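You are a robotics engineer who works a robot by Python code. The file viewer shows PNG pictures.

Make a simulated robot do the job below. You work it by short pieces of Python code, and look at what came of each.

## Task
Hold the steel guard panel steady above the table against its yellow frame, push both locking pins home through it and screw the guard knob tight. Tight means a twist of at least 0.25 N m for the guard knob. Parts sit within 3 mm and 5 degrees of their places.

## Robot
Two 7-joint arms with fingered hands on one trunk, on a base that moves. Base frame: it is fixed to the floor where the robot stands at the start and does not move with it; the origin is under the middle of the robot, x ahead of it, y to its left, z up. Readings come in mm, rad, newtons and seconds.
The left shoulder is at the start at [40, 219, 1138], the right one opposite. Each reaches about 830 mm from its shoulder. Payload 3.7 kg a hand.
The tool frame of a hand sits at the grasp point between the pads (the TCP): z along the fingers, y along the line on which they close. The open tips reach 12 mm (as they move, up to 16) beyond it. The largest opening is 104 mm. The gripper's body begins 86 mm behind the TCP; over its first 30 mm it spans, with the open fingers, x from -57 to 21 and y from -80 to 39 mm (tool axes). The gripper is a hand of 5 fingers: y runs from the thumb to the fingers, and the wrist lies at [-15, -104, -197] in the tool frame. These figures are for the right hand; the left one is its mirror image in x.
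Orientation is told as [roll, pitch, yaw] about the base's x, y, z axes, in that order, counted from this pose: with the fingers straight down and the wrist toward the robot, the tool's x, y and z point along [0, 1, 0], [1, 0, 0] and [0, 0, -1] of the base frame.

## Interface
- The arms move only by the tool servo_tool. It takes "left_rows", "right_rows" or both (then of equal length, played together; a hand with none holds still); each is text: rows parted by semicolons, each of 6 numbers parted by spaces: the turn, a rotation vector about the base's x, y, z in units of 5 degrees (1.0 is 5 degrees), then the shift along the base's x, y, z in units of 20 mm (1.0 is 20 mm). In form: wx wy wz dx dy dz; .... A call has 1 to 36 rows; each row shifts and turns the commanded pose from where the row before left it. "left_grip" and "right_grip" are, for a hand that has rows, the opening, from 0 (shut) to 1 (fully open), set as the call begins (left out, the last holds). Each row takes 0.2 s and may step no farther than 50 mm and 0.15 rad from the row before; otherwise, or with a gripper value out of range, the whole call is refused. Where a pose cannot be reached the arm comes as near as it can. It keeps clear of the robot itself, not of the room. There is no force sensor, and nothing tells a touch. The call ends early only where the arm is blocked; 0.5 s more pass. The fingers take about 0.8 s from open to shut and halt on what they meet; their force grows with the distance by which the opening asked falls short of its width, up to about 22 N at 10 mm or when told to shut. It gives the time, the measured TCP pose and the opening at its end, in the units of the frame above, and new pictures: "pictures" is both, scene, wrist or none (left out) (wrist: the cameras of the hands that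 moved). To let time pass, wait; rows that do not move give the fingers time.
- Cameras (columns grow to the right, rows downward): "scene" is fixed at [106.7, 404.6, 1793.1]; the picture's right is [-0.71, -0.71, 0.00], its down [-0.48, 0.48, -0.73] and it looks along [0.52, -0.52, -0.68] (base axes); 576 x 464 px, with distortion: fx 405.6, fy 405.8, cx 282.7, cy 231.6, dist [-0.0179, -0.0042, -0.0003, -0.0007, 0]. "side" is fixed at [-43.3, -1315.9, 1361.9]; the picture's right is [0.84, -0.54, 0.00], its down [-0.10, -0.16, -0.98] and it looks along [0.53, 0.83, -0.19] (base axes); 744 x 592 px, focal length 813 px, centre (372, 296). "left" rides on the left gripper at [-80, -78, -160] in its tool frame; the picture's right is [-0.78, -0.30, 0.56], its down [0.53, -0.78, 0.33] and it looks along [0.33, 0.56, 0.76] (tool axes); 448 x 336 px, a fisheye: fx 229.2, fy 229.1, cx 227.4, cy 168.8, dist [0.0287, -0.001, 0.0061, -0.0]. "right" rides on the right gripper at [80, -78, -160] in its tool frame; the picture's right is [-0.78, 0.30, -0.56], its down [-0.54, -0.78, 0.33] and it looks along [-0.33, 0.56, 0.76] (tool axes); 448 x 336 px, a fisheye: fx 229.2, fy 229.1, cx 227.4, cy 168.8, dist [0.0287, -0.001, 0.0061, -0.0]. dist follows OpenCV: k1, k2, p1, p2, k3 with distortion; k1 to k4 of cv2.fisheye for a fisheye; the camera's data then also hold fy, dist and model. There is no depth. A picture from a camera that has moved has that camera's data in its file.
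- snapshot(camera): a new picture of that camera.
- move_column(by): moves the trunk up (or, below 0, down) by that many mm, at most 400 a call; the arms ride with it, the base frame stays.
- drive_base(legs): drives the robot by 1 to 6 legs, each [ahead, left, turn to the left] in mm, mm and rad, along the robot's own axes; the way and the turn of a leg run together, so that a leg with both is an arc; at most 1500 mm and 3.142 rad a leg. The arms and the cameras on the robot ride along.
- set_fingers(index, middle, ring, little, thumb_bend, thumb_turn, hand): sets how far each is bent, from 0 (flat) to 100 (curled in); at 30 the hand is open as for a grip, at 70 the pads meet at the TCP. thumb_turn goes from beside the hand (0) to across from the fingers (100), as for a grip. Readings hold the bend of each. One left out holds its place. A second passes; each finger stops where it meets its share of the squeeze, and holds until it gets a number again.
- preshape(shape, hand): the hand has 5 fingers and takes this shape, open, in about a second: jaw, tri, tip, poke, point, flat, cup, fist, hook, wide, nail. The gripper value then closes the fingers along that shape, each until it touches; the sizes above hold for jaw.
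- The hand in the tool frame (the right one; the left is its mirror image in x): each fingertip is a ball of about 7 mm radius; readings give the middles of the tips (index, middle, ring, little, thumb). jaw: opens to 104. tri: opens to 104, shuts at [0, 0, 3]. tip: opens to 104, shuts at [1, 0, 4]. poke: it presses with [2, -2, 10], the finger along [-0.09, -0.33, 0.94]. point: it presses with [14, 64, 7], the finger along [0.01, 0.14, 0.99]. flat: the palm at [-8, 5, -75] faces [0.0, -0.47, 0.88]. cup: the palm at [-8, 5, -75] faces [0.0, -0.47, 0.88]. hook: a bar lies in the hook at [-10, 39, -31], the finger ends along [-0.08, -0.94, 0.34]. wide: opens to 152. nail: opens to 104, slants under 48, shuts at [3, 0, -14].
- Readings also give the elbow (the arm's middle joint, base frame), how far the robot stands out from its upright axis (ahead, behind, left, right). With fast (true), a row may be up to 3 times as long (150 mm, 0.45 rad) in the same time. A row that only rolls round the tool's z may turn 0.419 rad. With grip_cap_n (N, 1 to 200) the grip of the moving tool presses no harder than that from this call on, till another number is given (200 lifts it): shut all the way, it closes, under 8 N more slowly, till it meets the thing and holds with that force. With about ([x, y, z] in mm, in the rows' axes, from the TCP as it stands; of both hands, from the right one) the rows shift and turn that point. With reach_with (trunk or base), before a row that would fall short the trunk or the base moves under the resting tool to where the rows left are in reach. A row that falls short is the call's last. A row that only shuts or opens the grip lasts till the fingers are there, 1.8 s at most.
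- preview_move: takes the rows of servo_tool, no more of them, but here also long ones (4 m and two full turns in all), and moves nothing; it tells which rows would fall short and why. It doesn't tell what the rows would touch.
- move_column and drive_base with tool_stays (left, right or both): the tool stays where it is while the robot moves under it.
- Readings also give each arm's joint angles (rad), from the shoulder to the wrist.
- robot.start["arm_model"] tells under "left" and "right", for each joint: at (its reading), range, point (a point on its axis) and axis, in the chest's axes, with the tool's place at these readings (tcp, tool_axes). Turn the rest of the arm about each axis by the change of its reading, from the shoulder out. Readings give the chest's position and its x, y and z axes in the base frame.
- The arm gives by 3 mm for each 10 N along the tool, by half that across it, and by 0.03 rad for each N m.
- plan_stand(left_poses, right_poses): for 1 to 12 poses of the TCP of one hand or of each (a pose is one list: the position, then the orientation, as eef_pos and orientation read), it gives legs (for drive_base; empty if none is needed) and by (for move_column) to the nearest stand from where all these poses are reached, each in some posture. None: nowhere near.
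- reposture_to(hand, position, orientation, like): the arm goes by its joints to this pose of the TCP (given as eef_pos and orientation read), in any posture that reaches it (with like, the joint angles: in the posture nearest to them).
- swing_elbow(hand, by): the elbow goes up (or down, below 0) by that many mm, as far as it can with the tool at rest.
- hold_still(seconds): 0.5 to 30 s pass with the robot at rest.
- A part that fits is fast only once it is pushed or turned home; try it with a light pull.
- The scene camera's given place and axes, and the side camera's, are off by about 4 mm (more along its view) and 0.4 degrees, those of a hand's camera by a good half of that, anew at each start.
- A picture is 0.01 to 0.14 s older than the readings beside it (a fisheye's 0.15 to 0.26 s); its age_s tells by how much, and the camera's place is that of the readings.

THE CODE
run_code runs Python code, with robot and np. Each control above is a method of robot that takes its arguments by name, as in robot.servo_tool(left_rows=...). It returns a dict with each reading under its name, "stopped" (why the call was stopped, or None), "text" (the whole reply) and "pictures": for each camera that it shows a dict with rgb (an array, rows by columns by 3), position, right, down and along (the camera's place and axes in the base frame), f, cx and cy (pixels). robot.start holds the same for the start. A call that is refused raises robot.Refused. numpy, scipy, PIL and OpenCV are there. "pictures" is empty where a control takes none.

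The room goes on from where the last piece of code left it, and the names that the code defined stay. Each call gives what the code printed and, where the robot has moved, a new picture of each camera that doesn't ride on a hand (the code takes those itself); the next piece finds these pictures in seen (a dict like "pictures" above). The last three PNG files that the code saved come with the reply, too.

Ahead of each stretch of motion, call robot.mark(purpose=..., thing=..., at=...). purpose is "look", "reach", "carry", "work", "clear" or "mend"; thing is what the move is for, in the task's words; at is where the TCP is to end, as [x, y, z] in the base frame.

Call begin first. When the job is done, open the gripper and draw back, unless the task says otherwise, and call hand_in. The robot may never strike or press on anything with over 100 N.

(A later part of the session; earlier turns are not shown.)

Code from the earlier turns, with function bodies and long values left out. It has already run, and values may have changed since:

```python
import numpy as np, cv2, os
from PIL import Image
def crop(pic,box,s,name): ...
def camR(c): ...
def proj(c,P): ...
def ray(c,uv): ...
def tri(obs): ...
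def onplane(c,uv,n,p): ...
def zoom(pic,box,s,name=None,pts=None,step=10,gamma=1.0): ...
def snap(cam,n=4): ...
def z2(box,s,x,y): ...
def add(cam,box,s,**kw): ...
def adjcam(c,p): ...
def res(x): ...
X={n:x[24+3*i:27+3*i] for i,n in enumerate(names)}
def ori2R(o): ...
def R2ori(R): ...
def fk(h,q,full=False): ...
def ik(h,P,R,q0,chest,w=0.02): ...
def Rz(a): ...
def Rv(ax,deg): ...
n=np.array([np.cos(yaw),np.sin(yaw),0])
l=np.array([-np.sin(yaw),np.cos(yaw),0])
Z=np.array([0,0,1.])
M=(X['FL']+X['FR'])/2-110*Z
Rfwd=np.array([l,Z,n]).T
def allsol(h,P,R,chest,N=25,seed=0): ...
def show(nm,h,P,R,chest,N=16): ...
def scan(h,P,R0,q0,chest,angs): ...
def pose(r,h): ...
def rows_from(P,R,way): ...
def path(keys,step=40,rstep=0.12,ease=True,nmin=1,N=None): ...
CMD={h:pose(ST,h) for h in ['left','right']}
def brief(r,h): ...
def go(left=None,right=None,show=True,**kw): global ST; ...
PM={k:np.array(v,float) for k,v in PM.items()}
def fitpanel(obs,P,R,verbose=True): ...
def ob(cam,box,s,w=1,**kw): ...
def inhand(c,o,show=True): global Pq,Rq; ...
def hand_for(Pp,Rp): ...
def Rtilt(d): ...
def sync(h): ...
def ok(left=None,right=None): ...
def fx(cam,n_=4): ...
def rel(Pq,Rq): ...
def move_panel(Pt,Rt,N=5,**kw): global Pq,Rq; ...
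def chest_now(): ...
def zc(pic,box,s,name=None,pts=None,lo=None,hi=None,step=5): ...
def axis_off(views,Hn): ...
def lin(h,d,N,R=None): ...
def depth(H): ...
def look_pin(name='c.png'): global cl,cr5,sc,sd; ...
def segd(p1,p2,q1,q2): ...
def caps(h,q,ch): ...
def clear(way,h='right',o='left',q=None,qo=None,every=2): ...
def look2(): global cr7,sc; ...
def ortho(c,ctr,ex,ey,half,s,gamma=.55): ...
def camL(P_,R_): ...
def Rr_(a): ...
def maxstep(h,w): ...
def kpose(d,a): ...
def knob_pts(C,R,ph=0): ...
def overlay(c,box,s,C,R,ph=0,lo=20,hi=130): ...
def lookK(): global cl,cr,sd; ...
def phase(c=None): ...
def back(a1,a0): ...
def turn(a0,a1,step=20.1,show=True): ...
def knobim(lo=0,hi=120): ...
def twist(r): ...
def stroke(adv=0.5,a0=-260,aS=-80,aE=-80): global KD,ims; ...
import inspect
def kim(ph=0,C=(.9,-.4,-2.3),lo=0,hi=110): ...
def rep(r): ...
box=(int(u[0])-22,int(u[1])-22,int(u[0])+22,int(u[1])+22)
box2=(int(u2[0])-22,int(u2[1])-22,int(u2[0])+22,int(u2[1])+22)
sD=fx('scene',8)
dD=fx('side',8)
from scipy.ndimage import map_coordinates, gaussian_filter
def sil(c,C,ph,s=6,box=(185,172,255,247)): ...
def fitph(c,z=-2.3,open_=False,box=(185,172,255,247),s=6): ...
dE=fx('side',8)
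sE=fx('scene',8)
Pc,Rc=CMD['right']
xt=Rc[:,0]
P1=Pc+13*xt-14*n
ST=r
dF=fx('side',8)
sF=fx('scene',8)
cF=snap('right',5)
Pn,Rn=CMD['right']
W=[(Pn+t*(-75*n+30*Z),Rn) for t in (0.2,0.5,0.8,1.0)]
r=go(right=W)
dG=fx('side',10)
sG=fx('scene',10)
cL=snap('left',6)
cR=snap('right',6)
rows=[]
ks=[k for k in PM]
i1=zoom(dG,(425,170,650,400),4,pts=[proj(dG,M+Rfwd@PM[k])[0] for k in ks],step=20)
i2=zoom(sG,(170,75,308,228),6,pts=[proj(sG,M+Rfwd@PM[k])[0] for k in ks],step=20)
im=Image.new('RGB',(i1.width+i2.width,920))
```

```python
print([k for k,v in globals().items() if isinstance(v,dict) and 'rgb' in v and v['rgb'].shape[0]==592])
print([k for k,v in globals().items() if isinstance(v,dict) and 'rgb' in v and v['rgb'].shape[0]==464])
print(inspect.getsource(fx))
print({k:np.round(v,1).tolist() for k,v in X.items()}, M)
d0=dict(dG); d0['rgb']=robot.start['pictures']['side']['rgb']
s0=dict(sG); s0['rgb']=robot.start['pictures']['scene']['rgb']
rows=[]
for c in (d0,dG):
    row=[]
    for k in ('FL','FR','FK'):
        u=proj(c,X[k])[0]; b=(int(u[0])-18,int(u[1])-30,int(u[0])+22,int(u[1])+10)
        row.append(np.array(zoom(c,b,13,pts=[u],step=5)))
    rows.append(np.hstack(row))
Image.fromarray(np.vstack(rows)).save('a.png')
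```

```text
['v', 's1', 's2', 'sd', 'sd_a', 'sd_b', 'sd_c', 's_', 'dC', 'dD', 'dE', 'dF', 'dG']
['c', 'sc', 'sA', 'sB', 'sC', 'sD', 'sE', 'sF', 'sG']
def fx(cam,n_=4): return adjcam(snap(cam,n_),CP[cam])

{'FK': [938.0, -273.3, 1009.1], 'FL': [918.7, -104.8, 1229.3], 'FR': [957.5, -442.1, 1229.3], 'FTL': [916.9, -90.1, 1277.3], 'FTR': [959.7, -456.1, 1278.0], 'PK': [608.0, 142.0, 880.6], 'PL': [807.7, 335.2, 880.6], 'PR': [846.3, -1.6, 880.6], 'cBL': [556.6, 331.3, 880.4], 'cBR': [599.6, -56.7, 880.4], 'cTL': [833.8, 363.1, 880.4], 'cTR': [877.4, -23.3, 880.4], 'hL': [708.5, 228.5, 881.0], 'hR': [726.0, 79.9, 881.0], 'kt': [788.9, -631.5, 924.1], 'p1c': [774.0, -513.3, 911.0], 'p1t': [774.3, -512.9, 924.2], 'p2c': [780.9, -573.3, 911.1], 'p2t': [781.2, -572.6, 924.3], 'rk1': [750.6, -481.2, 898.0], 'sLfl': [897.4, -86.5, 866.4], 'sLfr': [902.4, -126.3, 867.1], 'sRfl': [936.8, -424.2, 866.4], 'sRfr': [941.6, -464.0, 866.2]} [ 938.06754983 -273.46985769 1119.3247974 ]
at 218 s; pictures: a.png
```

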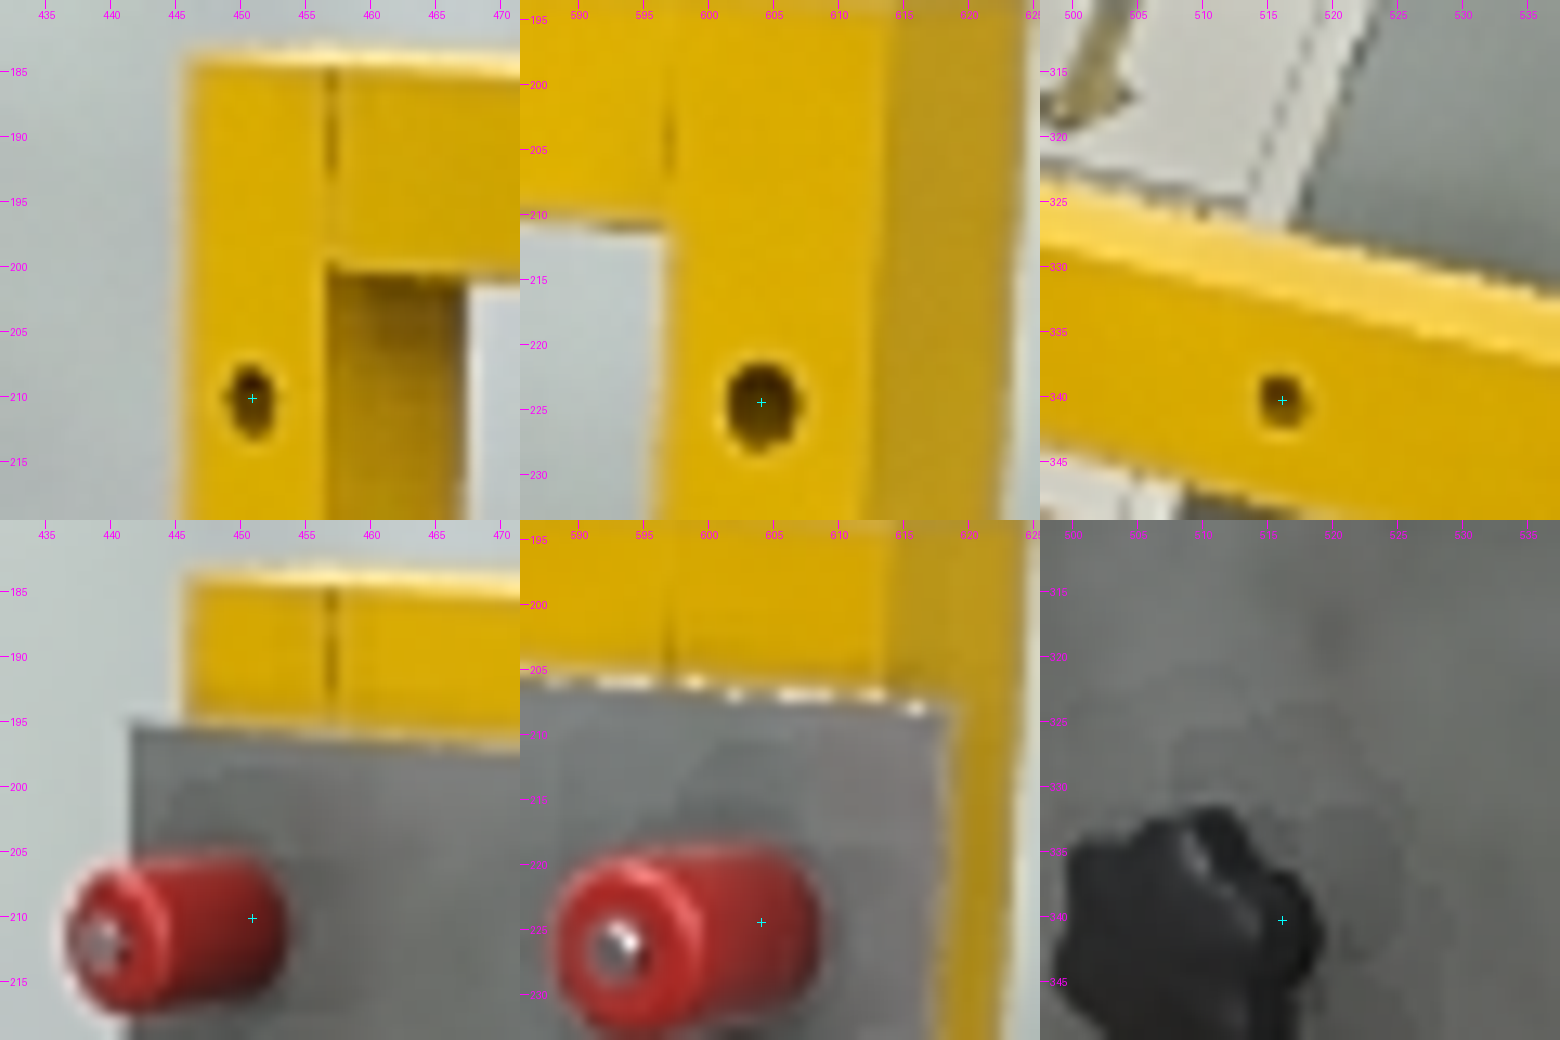

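```python
def yel(c): 
    a=c['rgb'].astype(float); return (a[...,0]+a[...,1])/2-a[...,2]
def edge_off(c,P0,P1,ch,N=25,dirv=Z,span=7):
    out=[]
    for t in np.linspace(0,1,N):
        P=P0*(1-t)+P1*t; s=np.linspace(-span,span,57)
        uv=proj(c,P[None]+s[:,None]*dirv); v=map_coordinates(ch,[uv[:,1],uv[:,0]],order=1)
        a,b=v[:6].mean(),v[-6:].mean(); w=(v-b)/(a-b)
        out.append(-span+np.trapezoid(np.clip(w,-.2,1.2),s))
    return np.array(out)
F=lambda a,b,d=-1.5: M+a*l+b*Z+d*n
for nm,c in (('side',dG),('scene',sG)):
    y=yel(c)
    top=edge_off(c,F(150,138,0),F(-150,138,0),y)+(-2)
    bot=edge_off(c,F(-163,-142),F(-177,-142),y,N=7)+(-2)
    lt=edge_off(c,F(60,98),F(-60,98),y)-2; lb=edge_off(c,F(60,58),F(-60,58),y,span=5)-2
    print(nm,'top',top[:8].mean().round(2),top[-8:].mean().round(2),'bottom',bot.mean().round(2),'label',lt.mean().round(2),lb.mean().round(2))
# frame holes in the start picture, as an offset in height from the model
for nm,c in (('side',d0),('scene',s0)):
    g=c['rgb'].astype(float)[...,0]
    for k in ('FL','FR','FK'):
        u=proj(c,X[k])[0]; x0,y0=int(round(u[0])),int(round(u[1])); h=4 if nm=='side' else 3
        sub=g[y0-h:y0+h+1,x0-h:x0+h+1]; w=np.clip(np.percentile(sub,75)-sub-15,0,None); yy,xx=np.mgrid[y0-h:y0+h+1,x0-h:x0+h+1]
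        m=np.array([(w*xx).sum(),(w*yy).sum()])/w.sum()
        J=np.stack([proj(c,X[k]+l)[0]-u,proj(c,X[k]+Z)[0]-u],1); print(nm,k,np.linalg.solve(J,m-u).round(2))
```

```text
side top -1.53 -1.27 bottom -2.78 label -2.48 -2.06
scene top -1.97 -1.94 bottom -2.4 label -2.48 -2.21
side FL [ 0.14 -0.24]
side FR [-0.14 -0.21]
side FK [ 0.05 -0.05]
scene FL [0.15 0.01]
scene FR [1.06 0.13]
scene FK [-4.98 -6.45]
at 218 s; pictures: none, as the robot has not moved
```

Request:
hand_in()

```text
Handed in.
```

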